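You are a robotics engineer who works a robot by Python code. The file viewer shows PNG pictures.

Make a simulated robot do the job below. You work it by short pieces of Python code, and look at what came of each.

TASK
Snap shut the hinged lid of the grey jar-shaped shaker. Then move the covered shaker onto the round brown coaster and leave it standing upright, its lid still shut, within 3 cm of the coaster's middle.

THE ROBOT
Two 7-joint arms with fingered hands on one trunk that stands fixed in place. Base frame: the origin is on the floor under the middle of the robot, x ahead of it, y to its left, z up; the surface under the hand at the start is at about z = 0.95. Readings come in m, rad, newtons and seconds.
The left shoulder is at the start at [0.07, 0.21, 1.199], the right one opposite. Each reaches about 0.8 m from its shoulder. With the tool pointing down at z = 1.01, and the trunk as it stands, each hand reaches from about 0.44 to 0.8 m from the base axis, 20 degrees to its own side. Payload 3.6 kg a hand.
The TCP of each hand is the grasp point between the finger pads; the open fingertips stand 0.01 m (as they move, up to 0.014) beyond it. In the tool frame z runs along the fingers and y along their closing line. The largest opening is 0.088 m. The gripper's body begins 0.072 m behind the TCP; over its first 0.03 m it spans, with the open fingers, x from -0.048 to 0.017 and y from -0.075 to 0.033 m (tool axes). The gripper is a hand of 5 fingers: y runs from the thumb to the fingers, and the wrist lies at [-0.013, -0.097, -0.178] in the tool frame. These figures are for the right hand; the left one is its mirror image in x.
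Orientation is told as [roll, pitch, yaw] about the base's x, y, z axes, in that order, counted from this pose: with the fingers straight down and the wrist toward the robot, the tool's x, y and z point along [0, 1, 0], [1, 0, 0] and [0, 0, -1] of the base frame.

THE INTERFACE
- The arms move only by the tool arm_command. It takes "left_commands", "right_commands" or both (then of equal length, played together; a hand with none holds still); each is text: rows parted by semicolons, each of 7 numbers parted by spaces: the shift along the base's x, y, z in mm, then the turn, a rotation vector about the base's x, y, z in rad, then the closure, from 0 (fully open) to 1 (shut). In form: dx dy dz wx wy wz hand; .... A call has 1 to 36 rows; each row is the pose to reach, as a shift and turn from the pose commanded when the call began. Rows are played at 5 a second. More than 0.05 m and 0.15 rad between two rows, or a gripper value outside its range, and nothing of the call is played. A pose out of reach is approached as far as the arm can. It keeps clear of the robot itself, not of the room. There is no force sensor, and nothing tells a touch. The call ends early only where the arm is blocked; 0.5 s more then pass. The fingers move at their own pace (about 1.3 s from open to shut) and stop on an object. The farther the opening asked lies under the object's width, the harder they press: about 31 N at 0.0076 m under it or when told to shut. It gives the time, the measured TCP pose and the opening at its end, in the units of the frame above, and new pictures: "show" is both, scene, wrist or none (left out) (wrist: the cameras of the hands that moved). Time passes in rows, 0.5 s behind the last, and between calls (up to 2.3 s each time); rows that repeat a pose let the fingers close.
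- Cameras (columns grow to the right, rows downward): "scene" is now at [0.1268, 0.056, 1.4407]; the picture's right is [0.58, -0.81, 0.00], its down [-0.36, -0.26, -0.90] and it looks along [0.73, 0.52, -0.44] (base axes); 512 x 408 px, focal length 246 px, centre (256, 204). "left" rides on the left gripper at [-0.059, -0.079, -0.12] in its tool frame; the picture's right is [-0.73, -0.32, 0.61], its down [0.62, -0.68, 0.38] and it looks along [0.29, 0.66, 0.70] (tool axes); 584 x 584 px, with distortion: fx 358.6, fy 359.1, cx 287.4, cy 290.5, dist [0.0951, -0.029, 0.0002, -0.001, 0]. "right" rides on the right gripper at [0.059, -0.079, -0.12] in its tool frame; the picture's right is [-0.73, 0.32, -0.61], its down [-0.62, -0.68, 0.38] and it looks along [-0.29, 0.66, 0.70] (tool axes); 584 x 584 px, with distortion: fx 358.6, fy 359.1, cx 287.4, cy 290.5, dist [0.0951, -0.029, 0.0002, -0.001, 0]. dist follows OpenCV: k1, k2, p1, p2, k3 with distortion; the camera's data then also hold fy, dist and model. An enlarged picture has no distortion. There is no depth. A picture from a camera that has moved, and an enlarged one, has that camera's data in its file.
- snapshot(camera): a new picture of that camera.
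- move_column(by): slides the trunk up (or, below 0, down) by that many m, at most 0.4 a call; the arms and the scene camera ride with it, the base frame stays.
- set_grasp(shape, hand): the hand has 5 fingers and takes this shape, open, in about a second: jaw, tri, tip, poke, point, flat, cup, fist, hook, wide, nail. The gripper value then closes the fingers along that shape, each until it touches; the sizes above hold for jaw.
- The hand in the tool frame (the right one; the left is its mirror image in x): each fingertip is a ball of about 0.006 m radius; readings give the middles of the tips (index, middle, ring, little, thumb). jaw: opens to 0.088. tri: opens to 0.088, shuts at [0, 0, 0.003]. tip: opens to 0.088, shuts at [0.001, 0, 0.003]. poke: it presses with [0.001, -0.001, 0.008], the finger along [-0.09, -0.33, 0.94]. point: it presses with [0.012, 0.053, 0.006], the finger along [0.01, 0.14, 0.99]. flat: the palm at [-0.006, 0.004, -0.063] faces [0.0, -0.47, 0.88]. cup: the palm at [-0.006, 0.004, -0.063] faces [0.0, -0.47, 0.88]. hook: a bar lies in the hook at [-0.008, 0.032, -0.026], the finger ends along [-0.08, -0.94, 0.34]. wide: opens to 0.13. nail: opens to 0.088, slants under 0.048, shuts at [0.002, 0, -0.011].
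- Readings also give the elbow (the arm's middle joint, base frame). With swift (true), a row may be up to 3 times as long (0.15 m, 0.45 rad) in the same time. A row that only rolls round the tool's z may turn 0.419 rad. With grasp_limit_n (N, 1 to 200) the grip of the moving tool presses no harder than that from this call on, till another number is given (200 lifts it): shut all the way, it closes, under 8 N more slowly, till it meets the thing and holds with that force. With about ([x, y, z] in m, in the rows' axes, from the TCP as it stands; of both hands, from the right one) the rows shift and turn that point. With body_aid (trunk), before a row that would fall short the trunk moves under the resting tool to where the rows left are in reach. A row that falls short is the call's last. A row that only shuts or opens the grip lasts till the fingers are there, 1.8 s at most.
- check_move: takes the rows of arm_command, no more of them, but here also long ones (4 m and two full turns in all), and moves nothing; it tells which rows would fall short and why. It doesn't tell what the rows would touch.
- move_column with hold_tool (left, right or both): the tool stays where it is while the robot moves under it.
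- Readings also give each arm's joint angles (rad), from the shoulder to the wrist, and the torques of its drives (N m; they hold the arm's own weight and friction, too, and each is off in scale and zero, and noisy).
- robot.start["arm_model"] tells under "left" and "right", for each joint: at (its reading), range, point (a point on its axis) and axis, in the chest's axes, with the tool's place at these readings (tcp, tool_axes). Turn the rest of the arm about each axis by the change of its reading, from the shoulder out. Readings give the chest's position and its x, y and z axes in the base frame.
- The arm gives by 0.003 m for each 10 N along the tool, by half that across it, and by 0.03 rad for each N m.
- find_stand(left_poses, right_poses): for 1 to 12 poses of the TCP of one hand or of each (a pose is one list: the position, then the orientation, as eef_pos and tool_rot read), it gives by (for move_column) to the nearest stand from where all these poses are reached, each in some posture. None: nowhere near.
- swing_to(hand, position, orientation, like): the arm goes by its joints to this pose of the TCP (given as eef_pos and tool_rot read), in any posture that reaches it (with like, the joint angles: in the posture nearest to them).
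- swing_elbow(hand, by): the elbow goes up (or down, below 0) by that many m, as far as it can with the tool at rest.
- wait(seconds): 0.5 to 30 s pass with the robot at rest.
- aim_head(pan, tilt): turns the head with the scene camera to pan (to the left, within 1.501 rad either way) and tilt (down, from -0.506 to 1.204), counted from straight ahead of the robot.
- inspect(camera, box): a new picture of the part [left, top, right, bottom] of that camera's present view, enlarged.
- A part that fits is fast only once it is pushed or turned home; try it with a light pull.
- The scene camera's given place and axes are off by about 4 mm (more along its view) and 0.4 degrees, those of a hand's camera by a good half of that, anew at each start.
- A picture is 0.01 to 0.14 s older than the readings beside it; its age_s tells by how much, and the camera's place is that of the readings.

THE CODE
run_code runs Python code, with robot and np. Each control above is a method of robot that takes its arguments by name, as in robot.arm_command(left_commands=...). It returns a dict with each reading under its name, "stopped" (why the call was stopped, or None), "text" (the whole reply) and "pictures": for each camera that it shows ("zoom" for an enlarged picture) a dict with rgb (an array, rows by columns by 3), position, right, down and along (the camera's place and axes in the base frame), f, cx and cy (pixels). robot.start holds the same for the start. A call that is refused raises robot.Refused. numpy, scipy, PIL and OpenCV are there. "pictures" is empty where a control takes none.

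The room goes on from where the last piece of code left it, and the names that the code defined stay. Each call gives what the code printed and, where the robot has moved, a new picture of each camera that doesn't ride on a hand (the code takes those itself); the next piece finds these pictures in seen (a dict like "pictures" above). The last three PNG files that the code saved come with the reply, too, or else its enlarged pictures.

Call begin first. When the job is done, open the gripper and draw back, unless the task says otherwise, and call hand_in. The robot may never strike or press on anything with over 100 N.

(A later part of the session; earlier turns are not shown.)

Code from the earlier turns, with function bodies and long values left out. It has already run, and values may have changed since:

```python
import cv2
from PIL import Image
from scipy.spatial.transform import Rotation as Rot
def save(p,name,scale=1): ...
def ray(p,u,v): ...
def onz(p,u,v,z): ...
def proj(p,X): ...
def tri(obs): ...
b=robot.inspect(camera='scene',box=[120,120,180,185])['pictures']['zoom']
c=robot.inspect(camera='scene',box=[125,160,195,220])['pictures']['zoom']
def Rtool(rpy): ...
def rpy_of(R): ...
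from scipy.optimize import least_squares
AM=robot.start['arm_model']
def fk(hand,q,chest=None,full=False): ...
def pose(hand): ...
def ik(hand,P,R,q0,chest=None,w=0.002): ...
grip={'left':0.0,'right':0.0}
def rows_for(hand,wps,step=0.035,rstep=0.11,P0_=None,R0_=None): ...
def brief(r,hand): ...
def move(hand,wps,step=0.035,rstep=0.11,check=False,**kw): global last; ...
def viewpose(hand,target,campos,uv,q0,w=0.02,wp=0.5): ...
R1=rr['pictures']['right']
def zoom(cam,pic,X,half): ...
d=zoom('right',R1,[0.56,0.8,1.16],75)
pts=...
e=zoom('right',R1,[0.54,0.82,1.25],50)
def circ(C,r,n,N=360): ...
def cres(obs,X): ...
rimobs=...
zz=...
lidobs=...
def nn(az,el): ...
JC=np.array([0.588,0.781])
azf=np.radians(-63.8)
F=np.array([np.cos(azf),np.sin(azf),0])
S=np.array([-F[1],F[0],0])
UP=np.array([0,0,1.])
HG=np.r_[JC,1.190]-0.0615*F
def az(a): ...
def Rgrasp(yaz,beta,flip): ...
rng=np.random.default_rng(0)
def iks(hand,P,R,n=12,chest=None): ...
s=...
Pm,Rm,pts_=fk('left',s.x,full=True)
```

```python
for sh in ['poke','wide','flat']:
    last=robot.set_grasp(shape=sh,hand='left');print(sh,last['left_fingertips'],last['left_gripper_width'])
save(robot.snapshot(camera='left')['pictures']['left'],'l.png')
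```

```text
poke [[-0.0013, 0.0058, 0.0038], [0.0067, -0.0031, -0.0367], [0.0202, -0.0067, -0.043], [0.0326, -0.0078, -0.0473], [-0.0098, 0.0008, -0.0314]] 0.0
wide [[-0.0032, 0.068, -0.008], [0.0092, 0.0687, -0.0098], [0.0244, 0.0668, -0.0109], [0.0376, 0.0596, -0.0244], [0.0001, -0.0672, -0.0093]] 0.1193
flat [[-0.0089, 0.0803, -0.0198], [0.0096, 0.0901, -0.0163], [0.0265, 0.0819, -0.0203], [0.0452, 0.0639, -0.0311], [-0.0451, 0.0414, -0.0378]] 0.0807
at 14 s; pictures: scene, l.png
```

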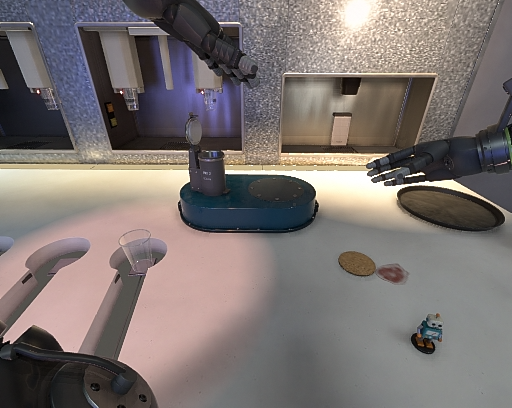

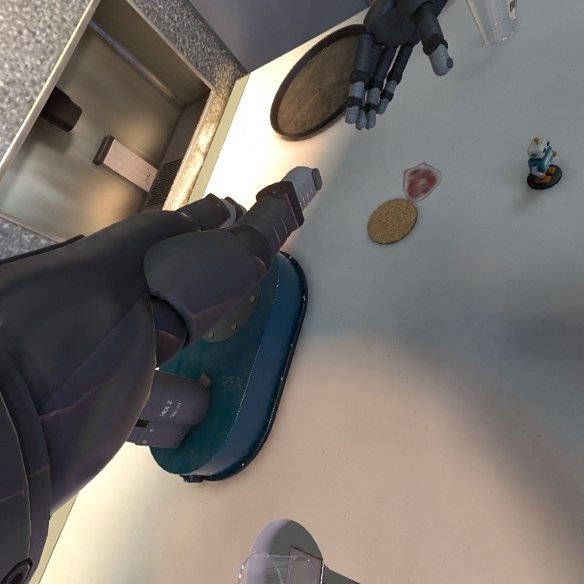

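```python
nt=np.array([0,-0.47,0.88]);nt/=np.linalg.norm(nt);dt=np.array([0,0.88,0.47]);dt/=np.linalg.norm(dt)
CP=np.array([0.0096,0.090,-0.0163])
def Rflat(d,n):
    d=d/np.linalg.norm(d);n=n-d*(n@d);n/=np.linalg.norm(n)
    A=np.stack([dt,nt,np.cross(dt,nt)],1);B=np.stack([d,n,np.cross(d,n)],1);return B@A.T
def lidpose(th,r=0.09,s=-0.008,off=0.025,gam=14,eps=0,back=0):
    t=np.radians(th);e=F*np.cos(t)+UP*np.sin(t);m=-F*np.sin(t)+UP*np.cos(t)
    d=S+m*np.tan(np.radians(gam))-e*np.tan(np.radians(eps));d/=np.linalg.norm(d)
    R=Rflat(d,-m);tip=HG+r*e+s*S+off*m-back*d
    return tip-R@CP,R
qq=np.array([1.1,0.8,-0.1,0.8,-0.5,0,1.5])
for th,kw in [(90,dict(back=0.14,off=0.04,gam=20)),(90,dict(off=0.04,gam=20)),(90,dict(off=0.025,gam=14)),(70,dict(gam=10,eps=5)),(45,dict(gam=3,eps=10)),(20,dict(gam=-5,eps=15)),(0,dict(gam=-10,eps=15,off=0.008))]:
    P,R=lidpose(th,**kw);qq,ep,er=ik('left',P,R,qq,w=0.0005);pp=fk('left',qq,full=True)[2]
    print(th,P,qq.round(2),round(ep,4),round(er,3),'elbow',pp[3].round(2),'wrist d',np.linalg.norm(pp[5]-pp[1]).round(3))
```

```text
90 [0.4305 0.6764 1.2896] [ 0.66  0.79  0.99  1.6   0.81 -1.32  1.02] 0.0 0.0 elbow [0.21 0.45 1.05] wrist d 0.458
90 [0.5274 0.7775 1.2896] [ 1.33  0.97  0.64  0.61  0.77 -0.95  0.52] 0.0 0.0 elbow [0.23 0.47 1.18] wrist d 0.588
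90 [0.5245 0.7654 1.2896] [ 1.4   1.    0.63  0.52  0.82 -1.04  0.43] 0.0 0.0 elbow [0.22 0.48 1.2 ] wrist d 0.593
70 [0.5339 0.7376 1.2737] [ 1.34  0.99  0.49  0.66  0.75 -1.15  0.34] 0.0 0.0 elbow [0.23 0.47 1.19] wrist d 0.585
45 [0.5403 0.7104 1.2437] [ 1.26  0.98  0.33  0.83  0.66 -1.27  0.23] 0.0 0.0 elbow [0.23 0.47 1.17] wrist d 0.571
20 [0.5431 0.6931 1.2067] [ 1.15  0.98  0.15  1.    0.51 -1.35  0.2 ] 0.0 0.0 elbow [0.24 0.47 1.16] wrist d 0.553
0 [0.5394 0.6918 1.1541] [ 0.93  1.    0.09  1.15  0.43 -1.31  0.15] 0.0 0.0 elbow [0.22 0.47 1.12] wrist d 0.534
at 14 s; pictures: none, as the robot has not moved
```

```python
P,R=lidpose(90,r=0.105,back=0.15,off=0.05,gam=32)
qq,ep,er=ik('left',P,R,np.array([0.9,0.9,0.6,1.3,0.8,-0.9,0.6]),w=0.0005);print(P,qq,ep,fk('left',qq,full=True)[2][3])
last=robot.swing_to(hand='left',position=list(P),orientation=list(rpy_of(R)),like=list(qq));brief(last,'left')
L1=robot.snapshot(camera='left')['pictures']['left'];save(L1,'l.png')
f_=zoom('left',L1,[0.57,0.81,1.22],110);save(f_,'f.png',1.5)
```

```text
[0.463  0.6592 1.3046] [ 0.8109  0.6335  0.8542  1.7449  0.4072 -1.2738  1.1392] 1.1647804201426926e-06 [0.2546 0.4097 1.051 ]
Traceback (most recent call last):
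  File "code17", line 4, in <module>
    last=robot.swing_to(hand='left',position=list(P),orientation=list(rpy_of(R)),like=list(qq));brief(last,'left')
Refused: it found no way there; nothing moved
at 14 s; pictures: scene
```

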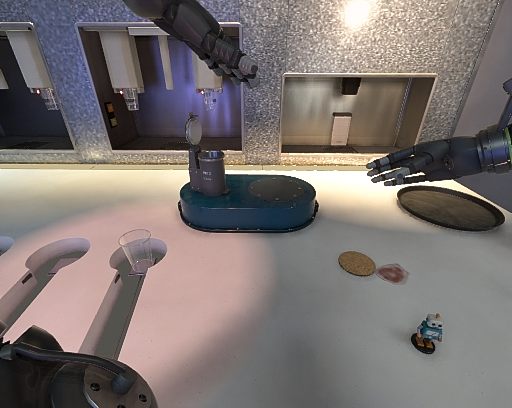

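```python
last=robot.move_column(by=0.07);brief(last,'left')
print(last['chest position'])
move('left',[(P,R,0)],check=True)
# model: follow the straight path from the present posture
def follow(hand,wps,q=None,n=10,verbose=True):
    q=np.array(last[hand+'_joint angles']) if q is None else q
    pp,Rp=fk(hand,q)
    for P_,R_ in wps:
        rv=Rot.from_matrix(R_@Rp.T).as_rotvec()
        for i in range(1,n+1):
            q,ep,er=ik(hand,pp+(P_-pp)*i/n,Rot.from_rotvec(rv*i/n).as_matrix()@Rp,q,w=0.001)
        if verbose:print(q.round(2),round(ep,4),round(er,3),fk(hand,q,full=True)[2][3].round(2))
        pp,Rp=P_,R_
    return q
path=[(P,R)]+[lidpose(th,**kw) for th,kw in [(90,dict(off=0.04,gam=20)),(90,dict(off=0.025,gam=14)),(70,dict(gam=10,eps=5)),(45,dict(gam=3,eps=15)),(20,dict(gam=-5,eps=22)),(0,dict(gam=-10,eps=25,off=0.008))]]
follow('left',path)
```

```text
t 16.0 stopped None pos [0.2863, 0.3356, 1.4707] rot [-0.001, 0.003, 0.0] w 0.0807
  q [0.634, 2.557, 0.052, 1.785, 2.55, -1.408, 0.164] tq [-1.28, 5.53, 3.01, -4.34, 0.01, 0.48, -0.02] elbow [-0.0594, 0.3776, 1.4913] chest [0.0026, 0.0012, 1.2694]
[0.0026, 0.0012, 1.2694]
every row is in reach
left fingertips at the last pose, as now bent (base frame): [[0.445, 0.741, 1.316], [0.452, 0.747, 1.297], [0.446, 0.741, 1.279], [0.434, 0.724, 1.26], [0.425, 0.708, 1.34]]
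[ 0.57  2.08 -0.95  1.79  2.76  0.52  0.82] 0.0 0.0 [0.02 0.49 1.39]
[ 1.09  1.42 -0.85  0.69  2.69 -0.41  0.25] 0.0 0.0 [0.14 0.51 1.26]
[ 1.12  1.4  -0.83  0.61  2.69 -0.57  0.19] 0.0 0.0 [0.15 0.51 1.26]
[ 1.22  1.45 -0.95  0.77  2.32 -0.57  0.27] 0.0 0.0 [0.13 0.51 1.27]
[ 1.4   1.45 -1.06  0.96  1.58 -0.73  0.62] 0.0 0.0 [0.14 0.51 1.27]
[ 1.44  1.39 -1.14  1.12  1.08 -0.93  0.8 ] 0.0 0.0 [0.15 0.51 1.27]
[ 1.37  1.35 -1.24  1.22  0.75 -0.99  0.93] 0.0 0.0 [0.17 0.5  1.26]
at 16 s; pictures: scene
```

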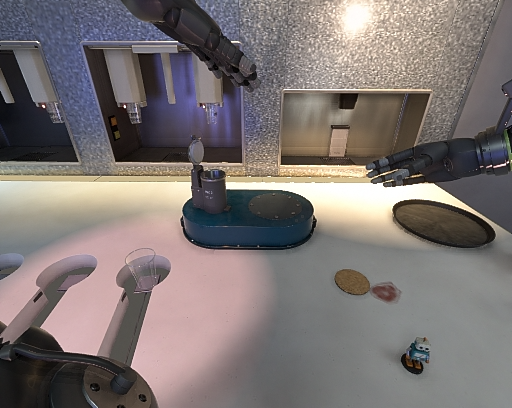

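```python
rr=move('left',[(P,R,0)],step=0.025,rstep=0.09,show='wrist')
L1=rr['pictures']['left'];save(L1,'l.png')
f_=zoom('left',L1,[0.57,0.81,1.22],110);save(f_,'f.png',1.5)
```

```text
t 21.9 stopped None pos [0.4612, 0.658, 1.3055] rot [-1.571, 0.0, 1.51] w 0.0807
  q [0.25, 2.241, -0.871, 1.813, 2.623, 0.635, 1.213] tq [2.63, 12.57, 4.8, -3.38, -0.25, 0.73, -0.11] elbow [0.0463, 0.4638, 1.4434] chest [0.0029, 0.0036, 1.2697]
at 22 s; pictures: scene, l.png, f.png
```

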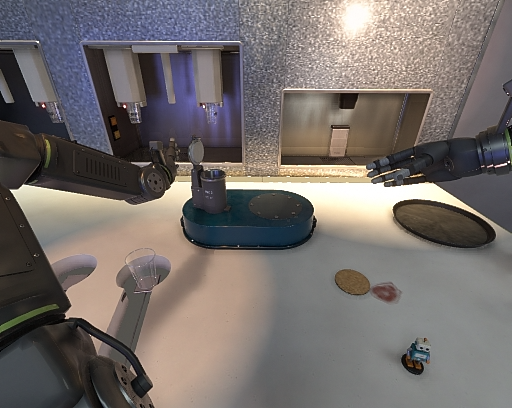

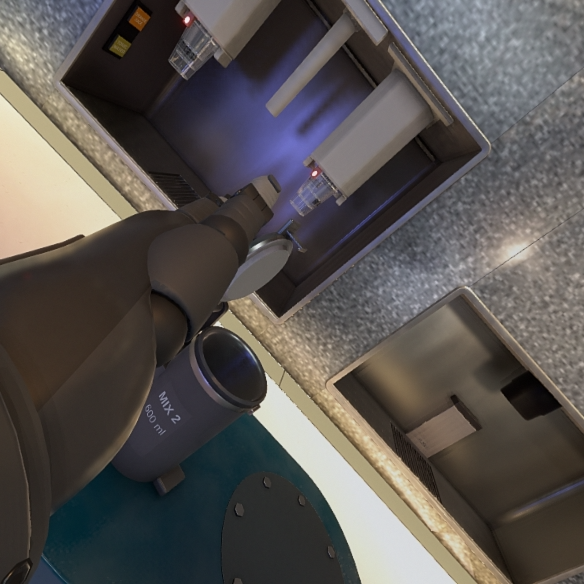

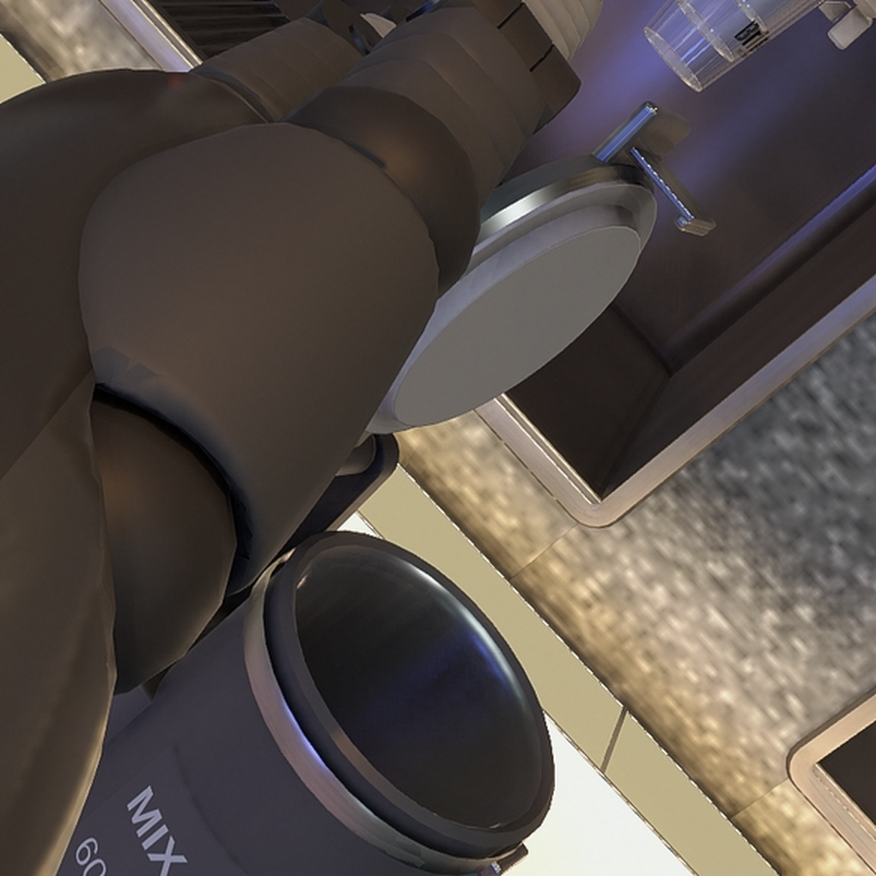

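```python
print('tabL',tri([(e,172/1.5,100/1.5),(f_,648/1.5,104/1.5)]),tri([(b,310/2,118/2),(f_,648/1.5,104/1.5)]))
print('hookL',tri([(e,291/1.5,118/1.5),(f_,684/1.5,226/1.5)]))
rimf=(f_,1.5,[(345,532),(290,555),(267,610),(285,690),(340,765),(420,825),(490,839),(540,815),(554,760),(535,685),(480,605),(410,550)])
for rad in [0.044,0.045,0.046]:
    s=least_squares(lambda x:cres([rimf],circ(x[:3],rad,[0,0,1])),[0.585,0.78,1.18]);print(rad,s.x,np.abs(s.fun).mean())
s=least_squares(lambda x:cres([rimf,rimobs[1]],circ(x[:3],x[3],[0,0,1])),[0.585,0.78,1.18,0.045]);print(s.x,np.abs(s.fun).mean())
s=least_squares(lambda x:cres([rimf,rimobs[0]],circ(x[:3],x[3],[0,0,1])),[0.585,0.78,1.18,0.045]);print(s.x,np.abs(s.fun).mean())
plugf=(f_,1.5,[(395,405),(410,360),(470,295),(545,247),(615,226),(639,242),(620,285),(560,345),(480,402),(420,426)])
s=least_squares(lambda x:cres([plugf,lidobs[1]],circ(x[:3],x[3],nn(x[4],x[5]))),[0.56,0.82,1.256,0.036,-1.1,0.0]);print(s.x,np.abs(s.fun).mean())
```

```text
tabL (array([0.5479, 0.8214, 1.3166]), [array([4.6, 5.4]), array([ 3.6, -3.6])]) (array([0.538 , 0.8104, 1.3156]), [array([-0.6, -3.6]), array([-4.2,  3.6])])
hookL (array([0.5606, 0.799 , 1.3059]), [array([4. , 5.1]), array([ 3.4, -3.2])])
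0.044 [0.5796 0.7649 1.1878] 3.5286319789056937
0.045 [0.5851 0.769  1.1837] 3.5286320141845255
0.046 [0.5907 0.773  1.1797] 3.5286320436394925
[0.5857 0.7694 1.1845 0.0453] 3.5907811401724685
[0.5901 0.7737 1.1791 0.0461] 3.70760778072816
[ 0.5643  0.8137  1.2589  0.0359 -1.0947  0.0247] 2.199703578373046
at 22 s; pictures: none, as the robot has not moved
```

```python
JC=np.array([0.587,0.772]);HG=np.r_[JC,1.193]-0.0615*F;ZR=1.182
def overlay(p,curves,name,sc=1.5):
    im=cv2.resize(p['rgb'],None,fx=sc,fy=sc,interpolation=cv2.INTER_CUBIC).copy()
    for X in curves:
        q=(proj(p,X)*sc).astype(np.int32)
        if len(q)==1:cv2.circle(im,tuple(int(v) for v in q[0]),4,(255,0,0),1)
        else:cv2.polylines(im,[q],False,(0,255,0),1)
    Image.fromarray(im).save(name)
def model(th=90):
    t=np.radians(th);e_=F*np.cos(t)+UP*np.sin(t);m=-F*np.sin(t)+UP*np.cos(t)
    return [circ(np.r_[JC,ZR],0.0455,UP),circ(np.r_[JC,1.038],0.0455,UP),circ(HG+0.0625*e_-0.011*m,0.047,m),np.array([HG-0.029*S,HG+0.029*S])]
overlay(f_,model(),'f.png')
P1,R1_=lidpose(90,r=0.095,s=-0.012,off=0.045,gam=22,back=0.05)
P2,R2_=lidpose(90,r=0.095,s=-0.008,off=0.042,gam=18)
rr=move('left',[(P1,R1_,0),(P2,R2_,0)],check=True)
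if 'fall short' not in rr['text']:
    rr=move('left',[(P1,R1_,0),(P2,R2_,0)],step=0.015,rstep=0.05,show='both')
    L2=rr['pictures']['left'];save(L2,'l.png')
    g_=zoom('scene',rr['pictures']['scene'],[0.56,0.8,1.22],45);save(g_,'g.png',1.5)
```

```text
every row is in reach
left fingertips at the last pose, as now bent (base frame): [[0.527, 0.855, 1.308], [0.536, 0.857, 1.289], [0.528, 0.855, 1.271], [0.512, 0.841, 1.252], [0.5, 0.828, 1.332]]
t 25.2 stopped None pos [0.5246, 0.7715, 1.2986] rot [-1.565, 0.0, 1.261] w 0.0807
  q [-0.522, 1.848, -0.024, 0.756, 0.935, 0.496, 2.742] tq [6.3, 13.71, 3.79, -3.05, 0.22, 0.35, -0.08] elbow [0.1393, 0.5042, 1.3245] chest [0.0032, 0.0031, 1.269]
at 25 s; pictures: scene, f.png, l.png, g.png
```

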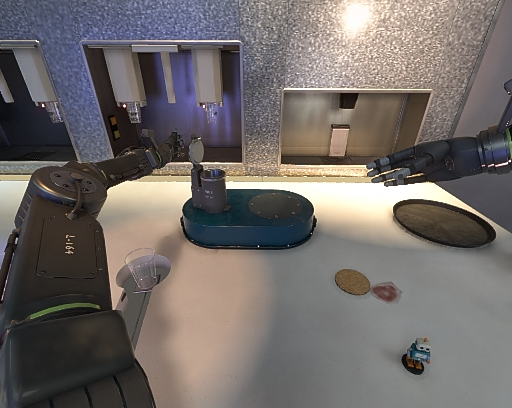

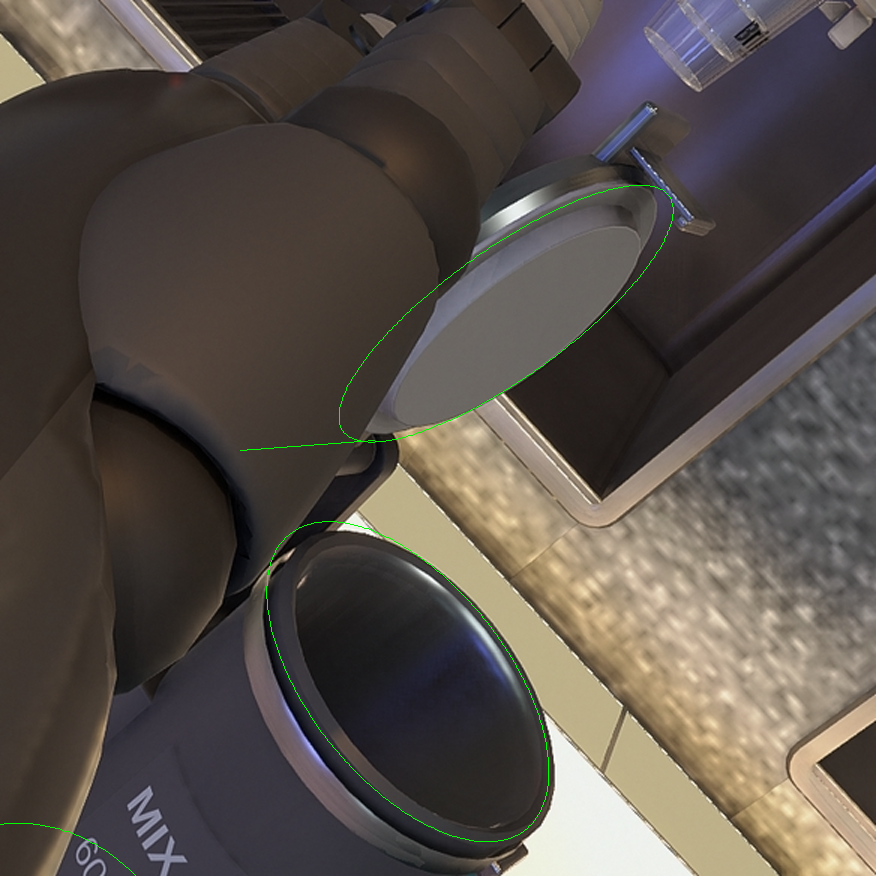

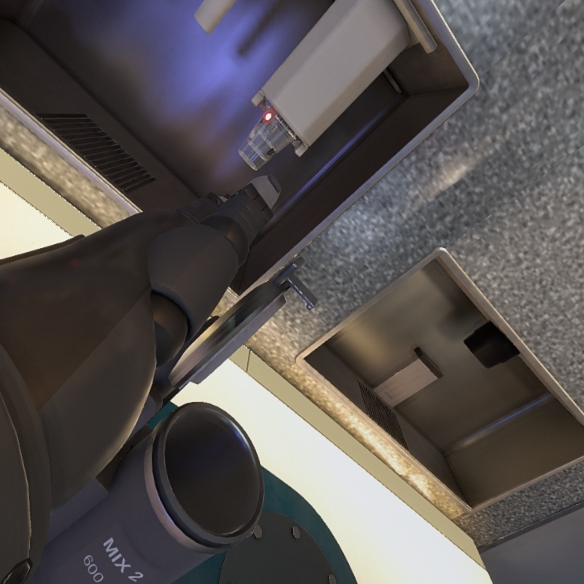

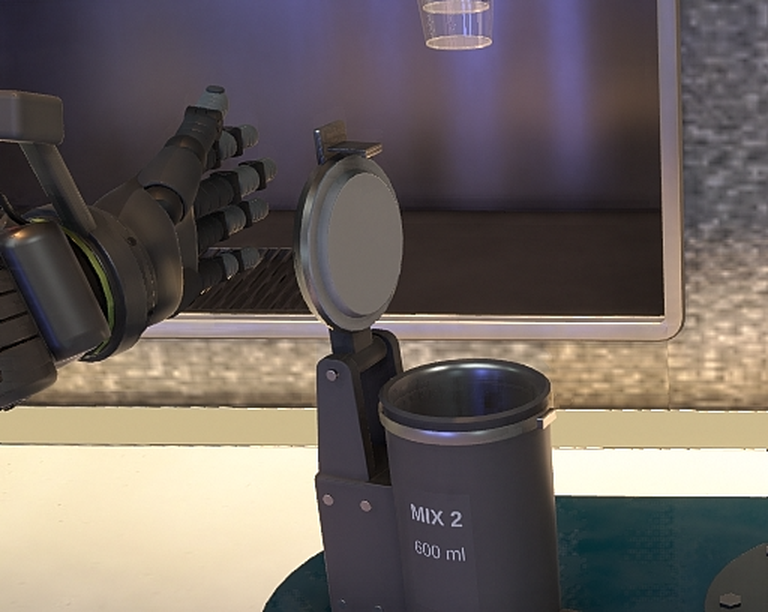

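```python
def sweep(lst,**kw):
    wps=[lidpose(th,**k)+(0,) for th,k in lst]
    rr=move('left',wps,check=True)
    if 'fall short' in rr['text']:return None
    return move('left',wps,step=0.006,rstep=0.04,**kw)
def look(name='g.png',X=(0.57,0.79,1.18),half=45):
    sc=robot.snapshot(camera='scene')['pictures']['scene']
    z_=zoom('scene',sc,X,half);save(z_,name,1.5);return z_
rr=sweep([(90,dict(r=0.095,s=-0.005,off=0.022,gam=13)),(80,dict(r=0.095,s=-0.002,off=0.02,gam=10,eps=3)),(68,dict(r=0.095,s=0.0,off=0.018,gam=7,eps=6))],show='wrist')
if rr: save(rr['pictures']['left'],'l.png');g_=look()
```

```text
every row is in reach
left fingertips at the last pose, as now bent (base frame): [[0.563, 0.798, 1.306], [0.567, 0.805, 1.286], [0.554, 0.809, 1.271], [0.532, 0.804, 1.255], [0.537, 0.769, 1.33]]
t 28.4 stopped None pos [0.539, 0.7225, 1.2777] rot [-1.202, -0.132, 1.068] w 0.0
  q [-0.442, 1.984, -0.248, 0.838, 0.737, 0.565, 2.721] tq [6.57, 14.16, 3.4, -3.91, 0.27, 0.09, -0.08] elbow [0.1439, 0.4954, 1.3627] chest [0.0034, 0.003, 1.269]
at 28 s; pictures: scene, l.png, g.png
```

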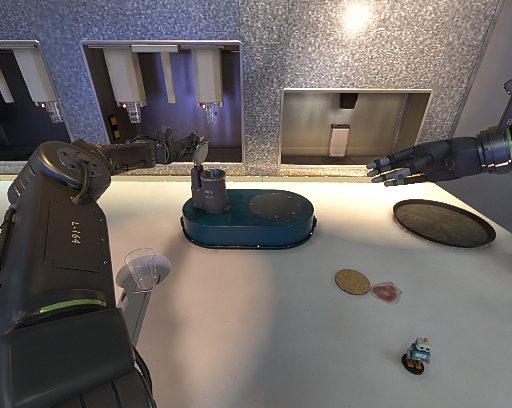

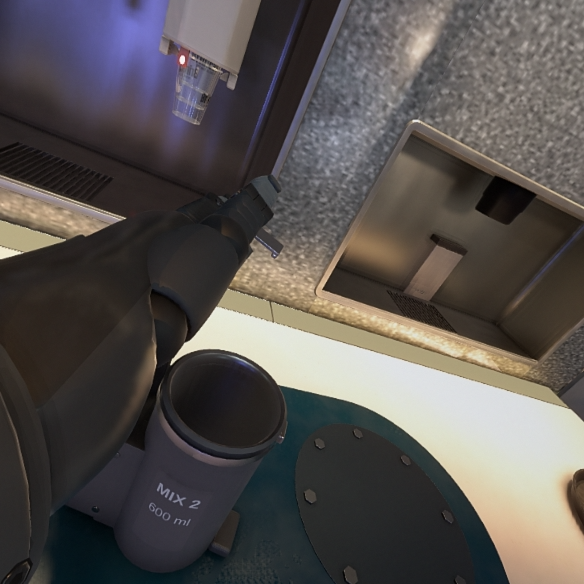

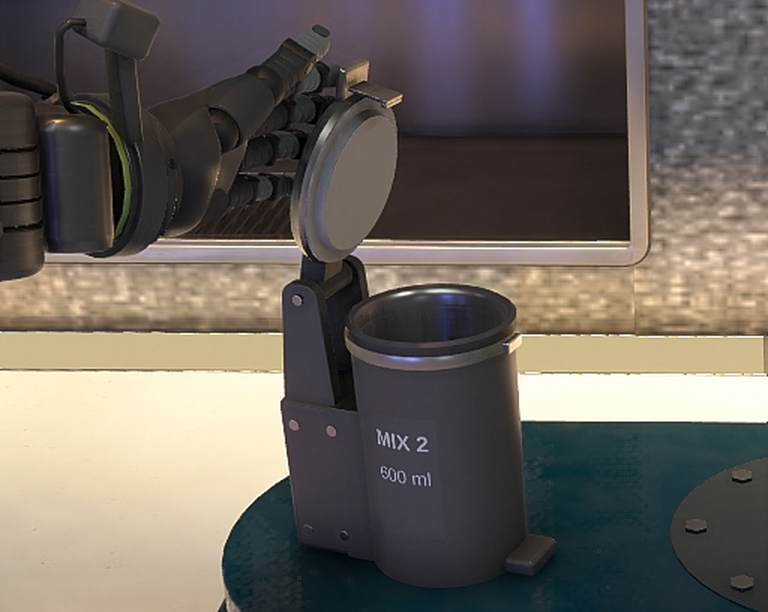

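```python
print(last['left_fingertips'])
rr=sweep([(56,dict(r=0.092,s=0.002,off=0.018,gam=3,eps=10)),(45,dict(r=0.09,s=0.002,off=0.018,gam=0,eps=14)),(33,dict(r=0.088,s=0.002,off=0.018,gam=-4,eps=18))],show='wrist')
if rr: save(rr['pictures']['left'],'l.png');g_=look();print(last['left_fingertips'])
```

```text
[[-0.0097, 0.0807, -0.0216], [0.0093, 0.0897, -0.0167], [0.0265, 0.0819, -0.0203], [0.047, 0.0636, -0.03], [-0.0342, 0.0476, -0.0391]]
every row is in reach
left fingertips at the last pose, as now bent (base frame): [[0.595, 0.753, 1.269], [0.59, 0.769, 1.256], [0.573, 0.775, 1.249], [0.545, 0.774, 1.245], [0.581, 0.715, 1.29]]
t 32.6 stopped None pos [0.5522, 0.6897, 1.2301] rot [-0.552, -0.194, 0.944] w 0.0
  q [-0.552, 2.334, -0.508, 1.016, 0.562, 0.408, 2.773] tq [8.24, 11.69, 1.57, -5.49, 0.17, -0.26, 0.03] elbow [0.1974, 0.4425, 1.4281] chest [0.0037, 0.0026, 1.269]
[[-0.0097, 0.0807, -0.0216], [0.0081, 0.0895, -0.0164], [0.0265, 0.0819, -0.0203], [0.047, 0.0636, -0.03], [-0.0342, 0.0476, -0.0391]]
at 33 s; pictures: scene, l.png, g.png
```

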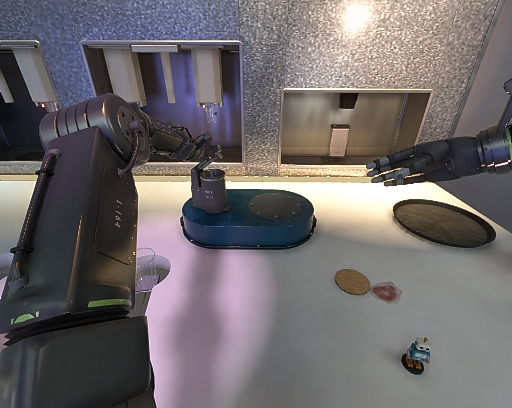

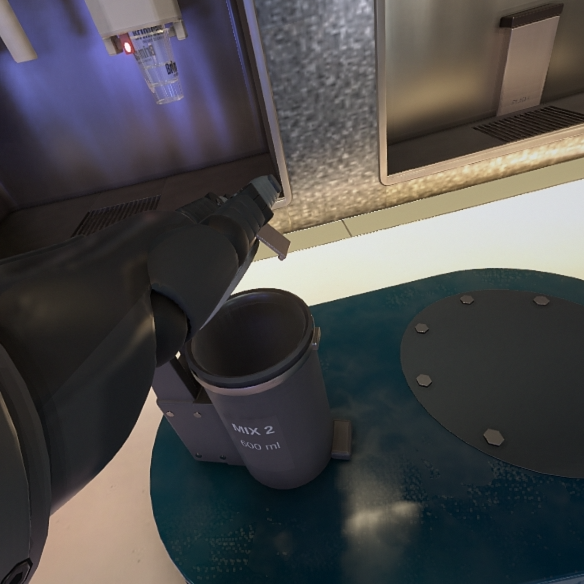

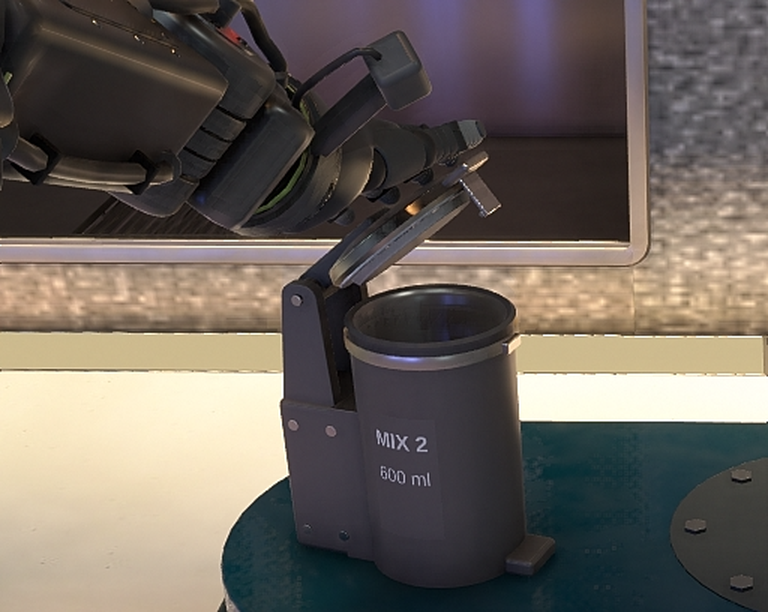

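```python
rr=sweep([(22,dict(r=0.085,s=0.002,off=0.018,gam=-8,eps=20)),(10,dict(r=0.08,s=0.002,off=0.018,gam=-12,eps=22))],show='wrist')
if rr: save(rr['pictures']['left'],'l.png');g_=look(X=(0.58,0.78,1.16),half=36);print(last['left_fingertips'])
Rp=robot.snapshot(camera='right')['pictures']['right']
h_=zoom('right',Rp,[0.587,0.772,1.17],55);save(h_,'h.png',1.5)
```

```text
every row is in reach
left fingertips at the last pose, as now bent (base frame): [[0.603, 0.741, 1.231], [0.595, 0.76, 1.225], [0.577, 0.766, 1.224], [0.549, 0.764, 1.227], [0.595, 0.699, 1.244]]
t 35.9 stopped None pos [0.5505, 0.6882, 1.1908] rot [-0.173, -0.222, 0.884] w 0.0
  q [-0.728, 2.534, -0.632, 1.086, 0.503, 0.295, 2.824] tq [10.71, 8.19, -0.14, -5.7, 0.1, -0.55, -0.02] elbow [0.2504, 0.4002, 1.435] chest [0.0053, 0.0032, 1.269]
[[-0.0097, 0.0807, -0.0216], [0.0087, 0.0894, -0.0164], [0.0265, 0.0819, -0.0203], [0.047, 0.0636, -0.03], [-0.0342, 0.0476, -0.0391]]
at 36 s; pictures: scene, l.png, g.png, h.png
```

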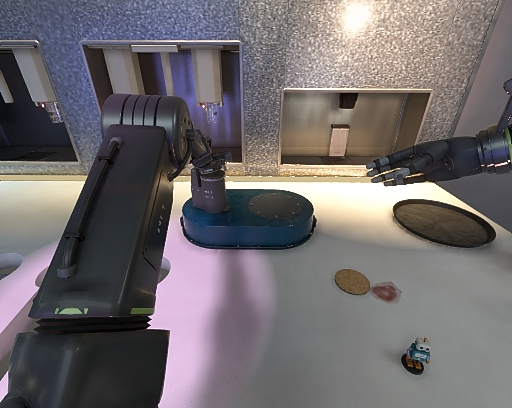

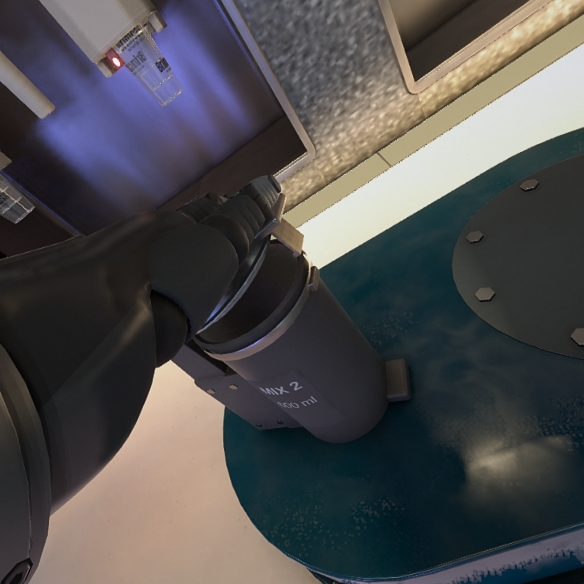

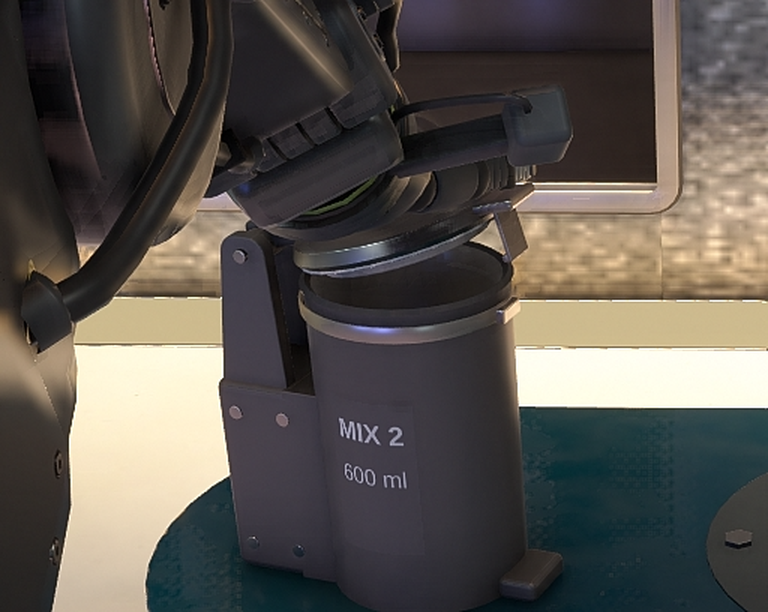

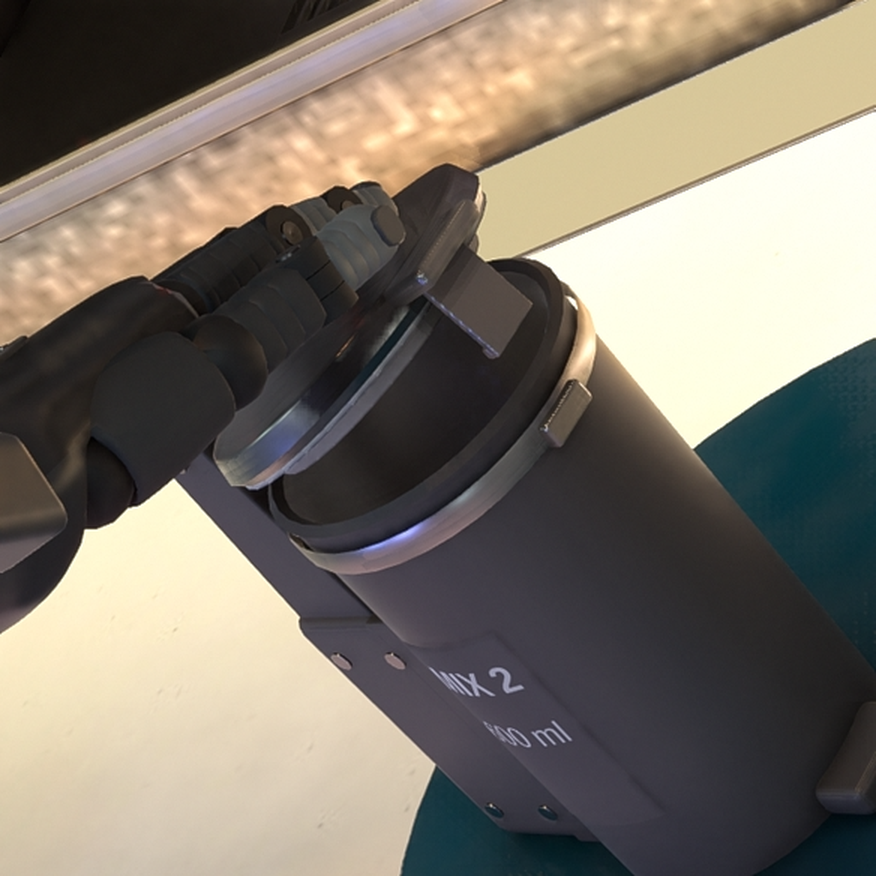

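```python
def down(mm,hand='left',n=None,**kw):
    global last
    n=n or max(2,int(np.ceil(abs(mm)/3)))
    rows=';'.join('0 0 %.2f 0 0 0 %.3f'%(-mm*(i+1)/n,grip[hand]) for i in range(n))
    last=robot.arm_command(**{hand+'_commands':rows},**kw);brief(last,hand);print('  tips',last[hand+'_fingertips']);return last
down(13)
g_=look(X=(0.59,0.77,1.18),half=25)
h_=zoom('right',Rp,[0.587,0.772,1.18],45);save(h_,'h.png',1.5)
```

```text
t 37.3 stopped None pos [0.5517, 0.687, 1.1788] rot [-0.171, -0.223, 0.882] w 0.0
  q [-0.738, 2.519, -0.607, 1.098, 0.504, 0.264, 2.806] tq [10.11, 7.52, -0.41, -5.06, 0.06, -0.7, 0.01] elbow [0.246, 0.4037, 1.4313] chest [0.0053, 0.0028, 1.269]
  tips [[-0.0097, 0.0807, -0.0216], [0.0087, 0.0894, -0.0164], [0.0265, 0.0819, -0.0203], [0.047, 0.0636, -0.03], [-0.0342, 0.0476, -0.0391]]
at 37 s; pictures: scene, g.png, h.png
```

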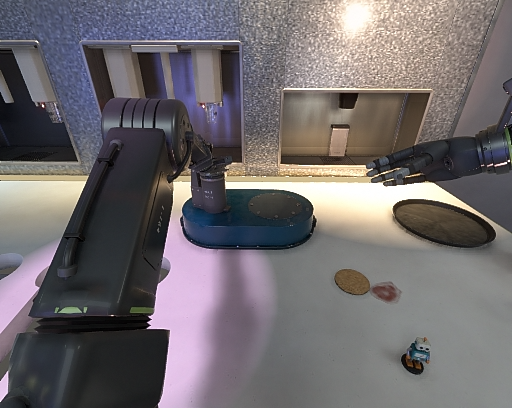

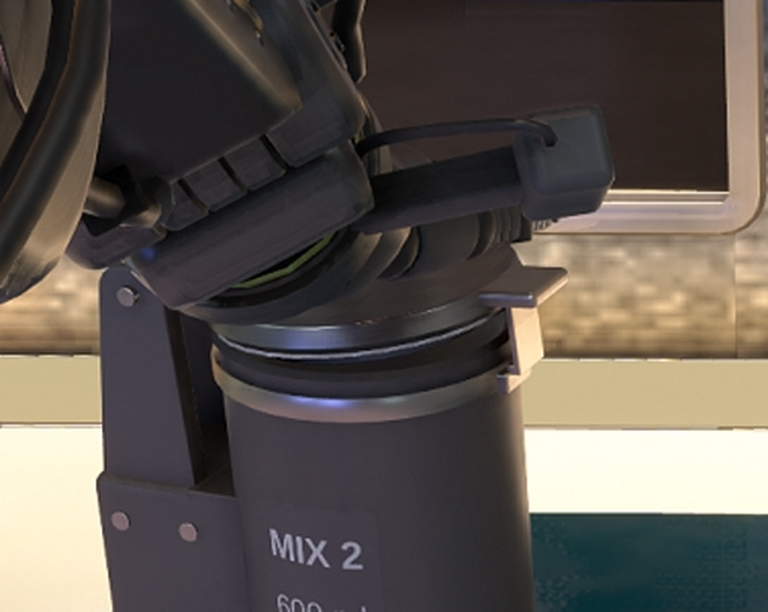

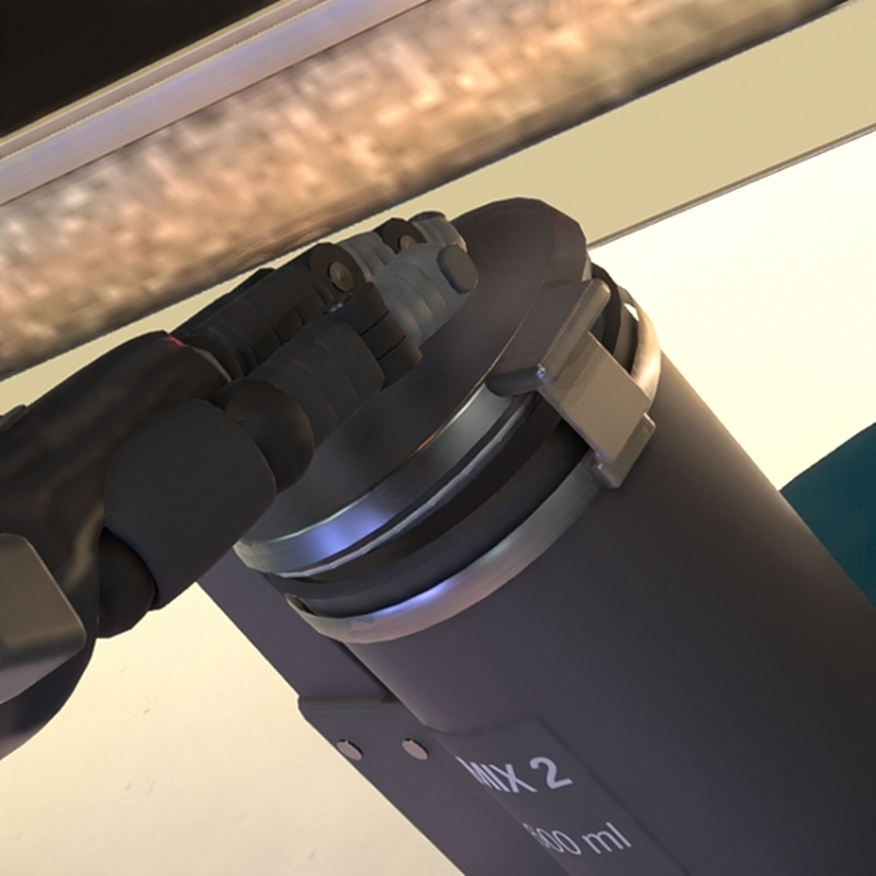

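```python
down(5)
g_=look(X=(0.59,0.77,1.18),half=25)
h_=zoom('right',Rp,[0.587,0.772,1.18],45);save(h_,'h.png',1.5)
```

```text
t 38.3 stopped None pos [0.5518, 0.6871, 1.1741] rot [-0.166, -0.233, 0.875] w 0.0
  q [-0.742, 2.506, -0.593, 1.105, 0.501, 0.237, 2.787] tq [8.62, 6.1, -0.55, -4.36, 0.05, -0.35, 0.1] elbow [0.2486, 0.4073, 1.4258] chest [0.0042, 0.0014, 1.2686]
  tips [[-0.0097, 0.0807, -0.0216], [0.0087, 0.0894, -0.0164], [0.0273, 0.0837, -0.023], [0.047, 0.0636, -0.03], [-0.0342, 0.0476, -0.0391]]
at 38 s; pictures: scene, g.png, h.png
```

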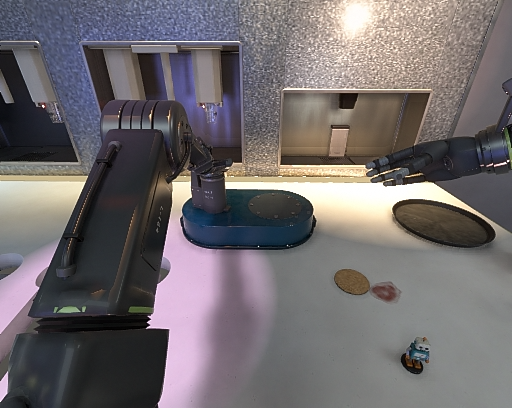

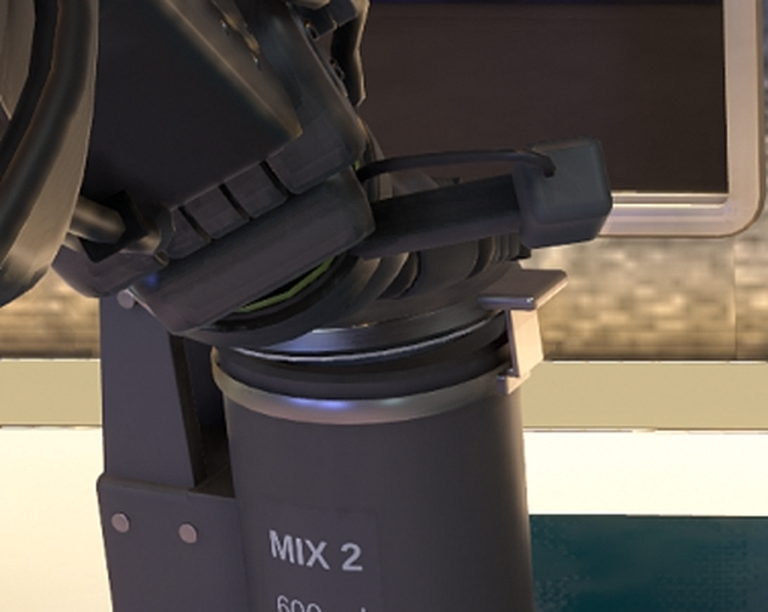

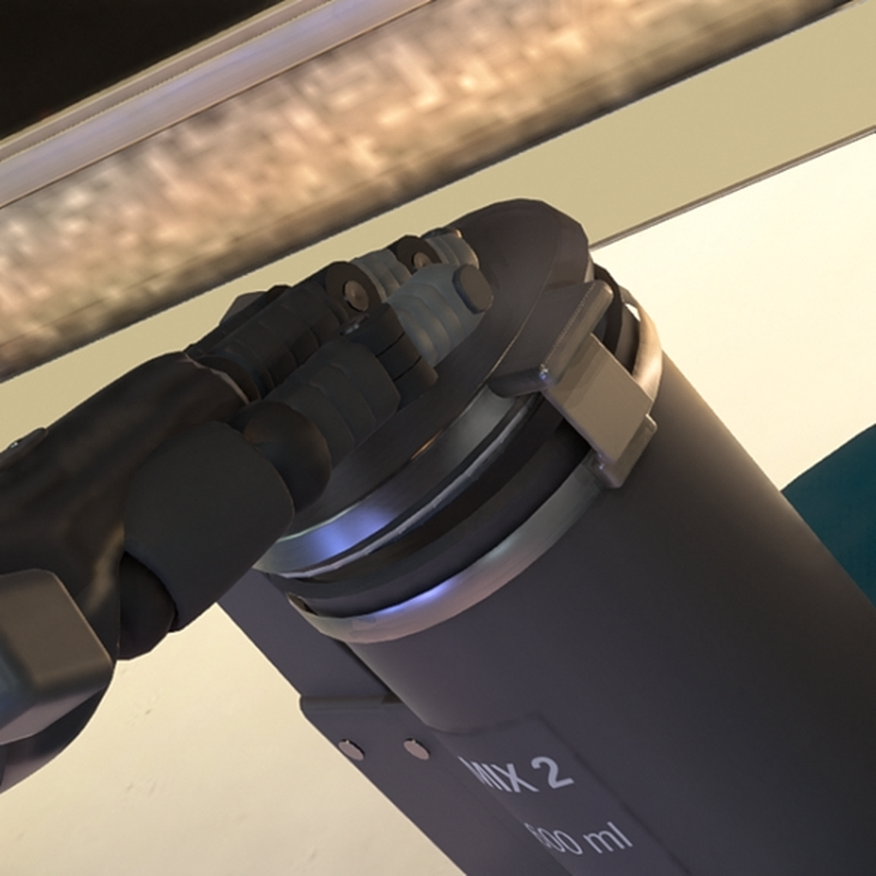

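```python
p,Rc=pose('left')
move('left',[(p+[0,0,0.02],None,0),(p+np.array([-0.02,-0.02,0.075]),None,0)],step=0.012)
last=robot.set_grasp(shape='poke',hand='left')
Rpk=Rtool([0,-0.55,np.radians(45)])
PP=np.r_[JC,1.205]+0.024*F
rr=move('left',[(PP+[0,0,0.045],Rpk,0)],check=True)
if 'fall short' not in rr['text']:
    rr=move('left',[(PP+[0,0,0.045],Rpk,0)],step=0.012,rstep=0.05,show='wrist')
    L3=rr['pictures']['left'];overlay(L3,model(5)+[PP[None]],'l.png')
    g_=look(X=(0.59,0.77,1.2),half=30)
    h_=zoom('right',Rp,[0.587,0.772,1.2],55);save(h_,'h.png',1.5)
```

```text
t 40.2 stopped None pos [0.5366, 0.674, 1.2314] rot [-0.169, -0.225, 0.879] w 0.0
  q [-0.572, 2.571, -0.646, 1.178, 0.258, 0.305, 3.0] tq [9.24, 9.8, 0.16, -5.74, 0.14, -0.54, -0.01] elbow [0.2235, 0.3916, 1.4667] chest [0.0039, 0.0026, 1.2681]
every row is in reach
left fingertips at the last pose, as now bent (base frame): [[0.601, 0.753, 1.249], [0.576, 0.742, 1.279], [0.563, 0.748, 1.282], [0.552, 0.753, 1.284], [0.593, 0.734, 1.279]]
t 43.6 stopped None pos [0.5987, 0.7521, 1.2513] rot [-0.002, -0.548, 0.784] w 0.0
  q [-0.913, 2.433, -0.469, 0.686, 0.244, 0.176, 2.89] tq [11.63, 8.13, 0.32, -5.67, 0.0, -0.66, 0.0] elbow [0.2649, 0.4194, 1.3841] chest [0.004, 0.0029, 1.2681]
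at 44 s; pictures: scene, l.png, g.png, h.png
```

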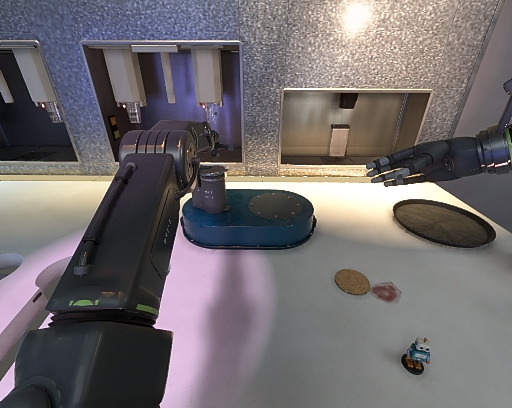

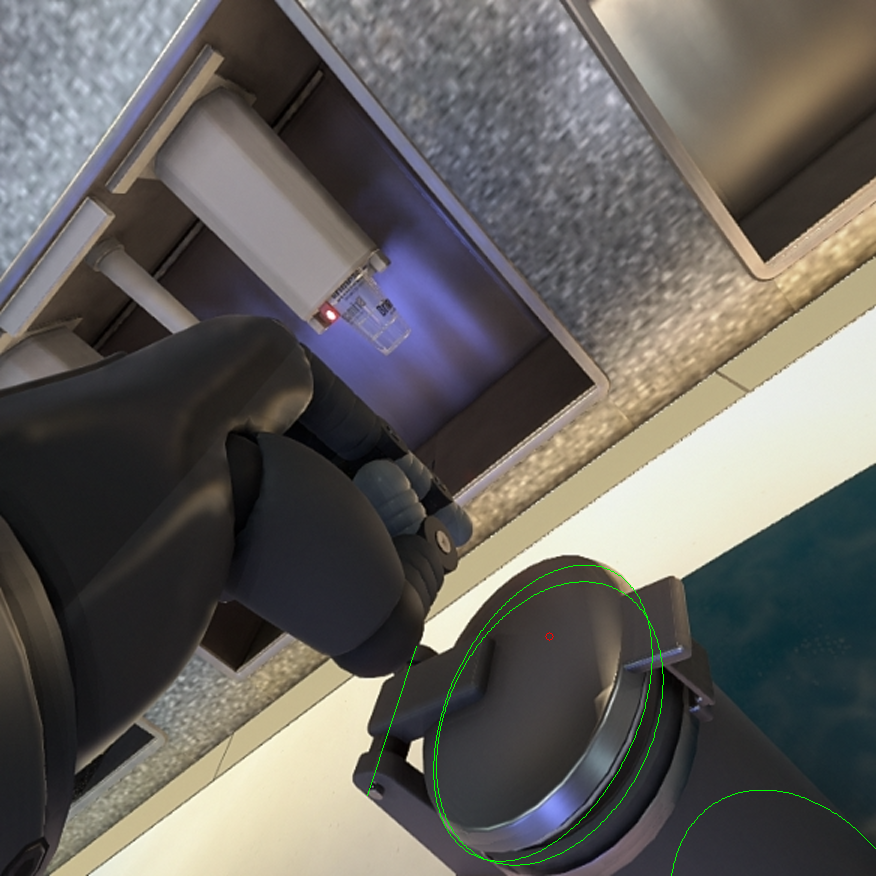

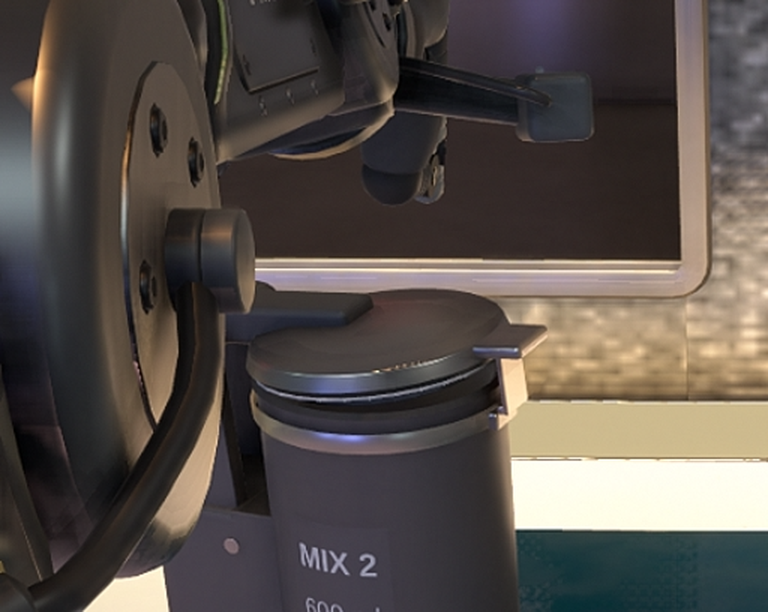

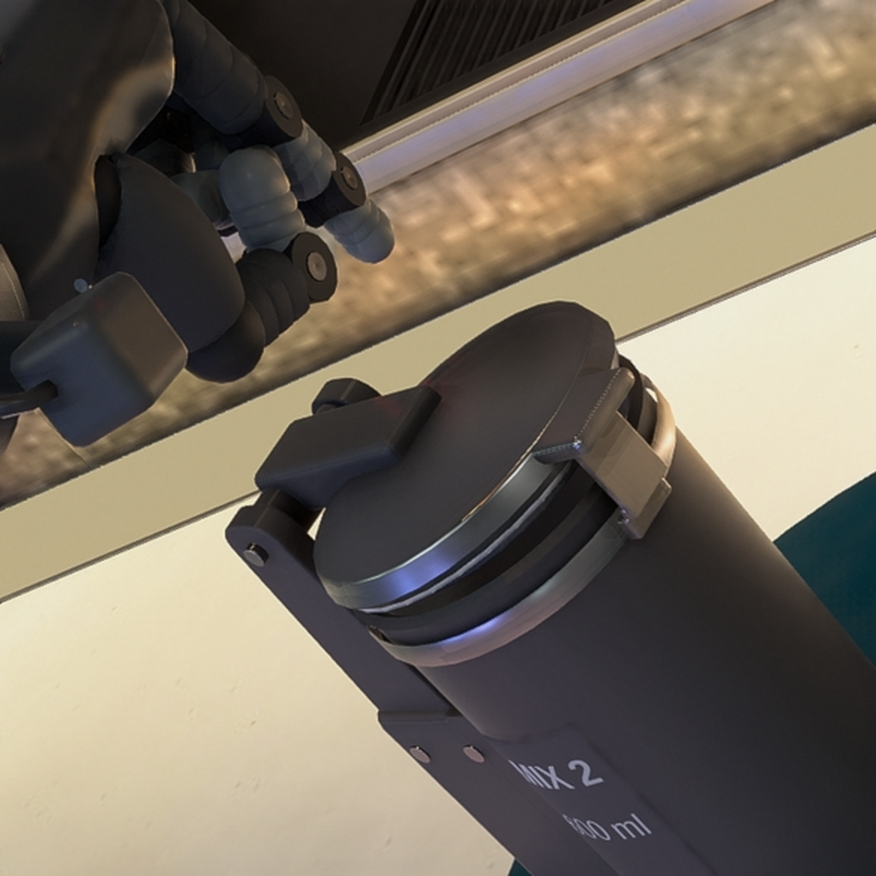

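```python
p,Rc=pose('left')
for k,(uh,ul) in dict(knuckle=((222,343),(377,632)),tip=((373,240),(453,525)),tabL=((577,443),(688,651)),tabR=((627,370),(678,579)),pin=((254,554),(376,790)),ribL=((400,455),(487,682))).items():
    X,res=tri([(h_,uh[0]/1.5,uh[1]/1.5),(L3,ul[0]/1.5,ul[1]/1.5)])
    print(k,X,res,'tool',Rc.T@(X-p),'local',(X[:2]-JC)@F[:2],(X[:2]-JC)@S[:2])
```

```text
knuckle [0.5621 0.7118 1.2711] [array([0.7, 5.6]), array([-1.3, -6.6])] tool [-0.0028 -0.0361 -0.0453] local 0.04305190569471536 -0.04896327021788625
tip [0.6045 0.7564 1.2495] [array([1.6, 2.7]), array([-1.4, -1.8])] tool [-0.001   0.0051  0.0052] local 0.021742387917611274 0.008776285838448333
tabL [0.6031 0.7064 1.2063] [array([-0.9,  5.8]), array([-1.3, -6.2])] tool [-0.0354 -0.0483  0.0233] local 0.0659713817307951 -0.01446567226622194
tabR [0.6235 0.718  1.2047] [array([0.1, 6.5]), array([-1.9, -5.4])] tool [-0.0416 -0.0298  0.0365] local 0.06460442010804066 0.008920300742284875
pin [0.5374 0.7947 1.2034] [array([ 0.7, -0.6]), array([-0.4,  0.5])] tool [ 0.0735 -0.0363  0.0338] local -0.04226395688655687 -0.03446642028980989
ribL [0.5772 0.7588 1.211 ] [array([ 0.1, -0.1]), array([ 0. , -0.1])] tool [ 0.02   -0.03    0.0289] local 0.007518282949748172 -0.014613095810286239
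at 44 s; pictures: none, as the robot has not moved
```

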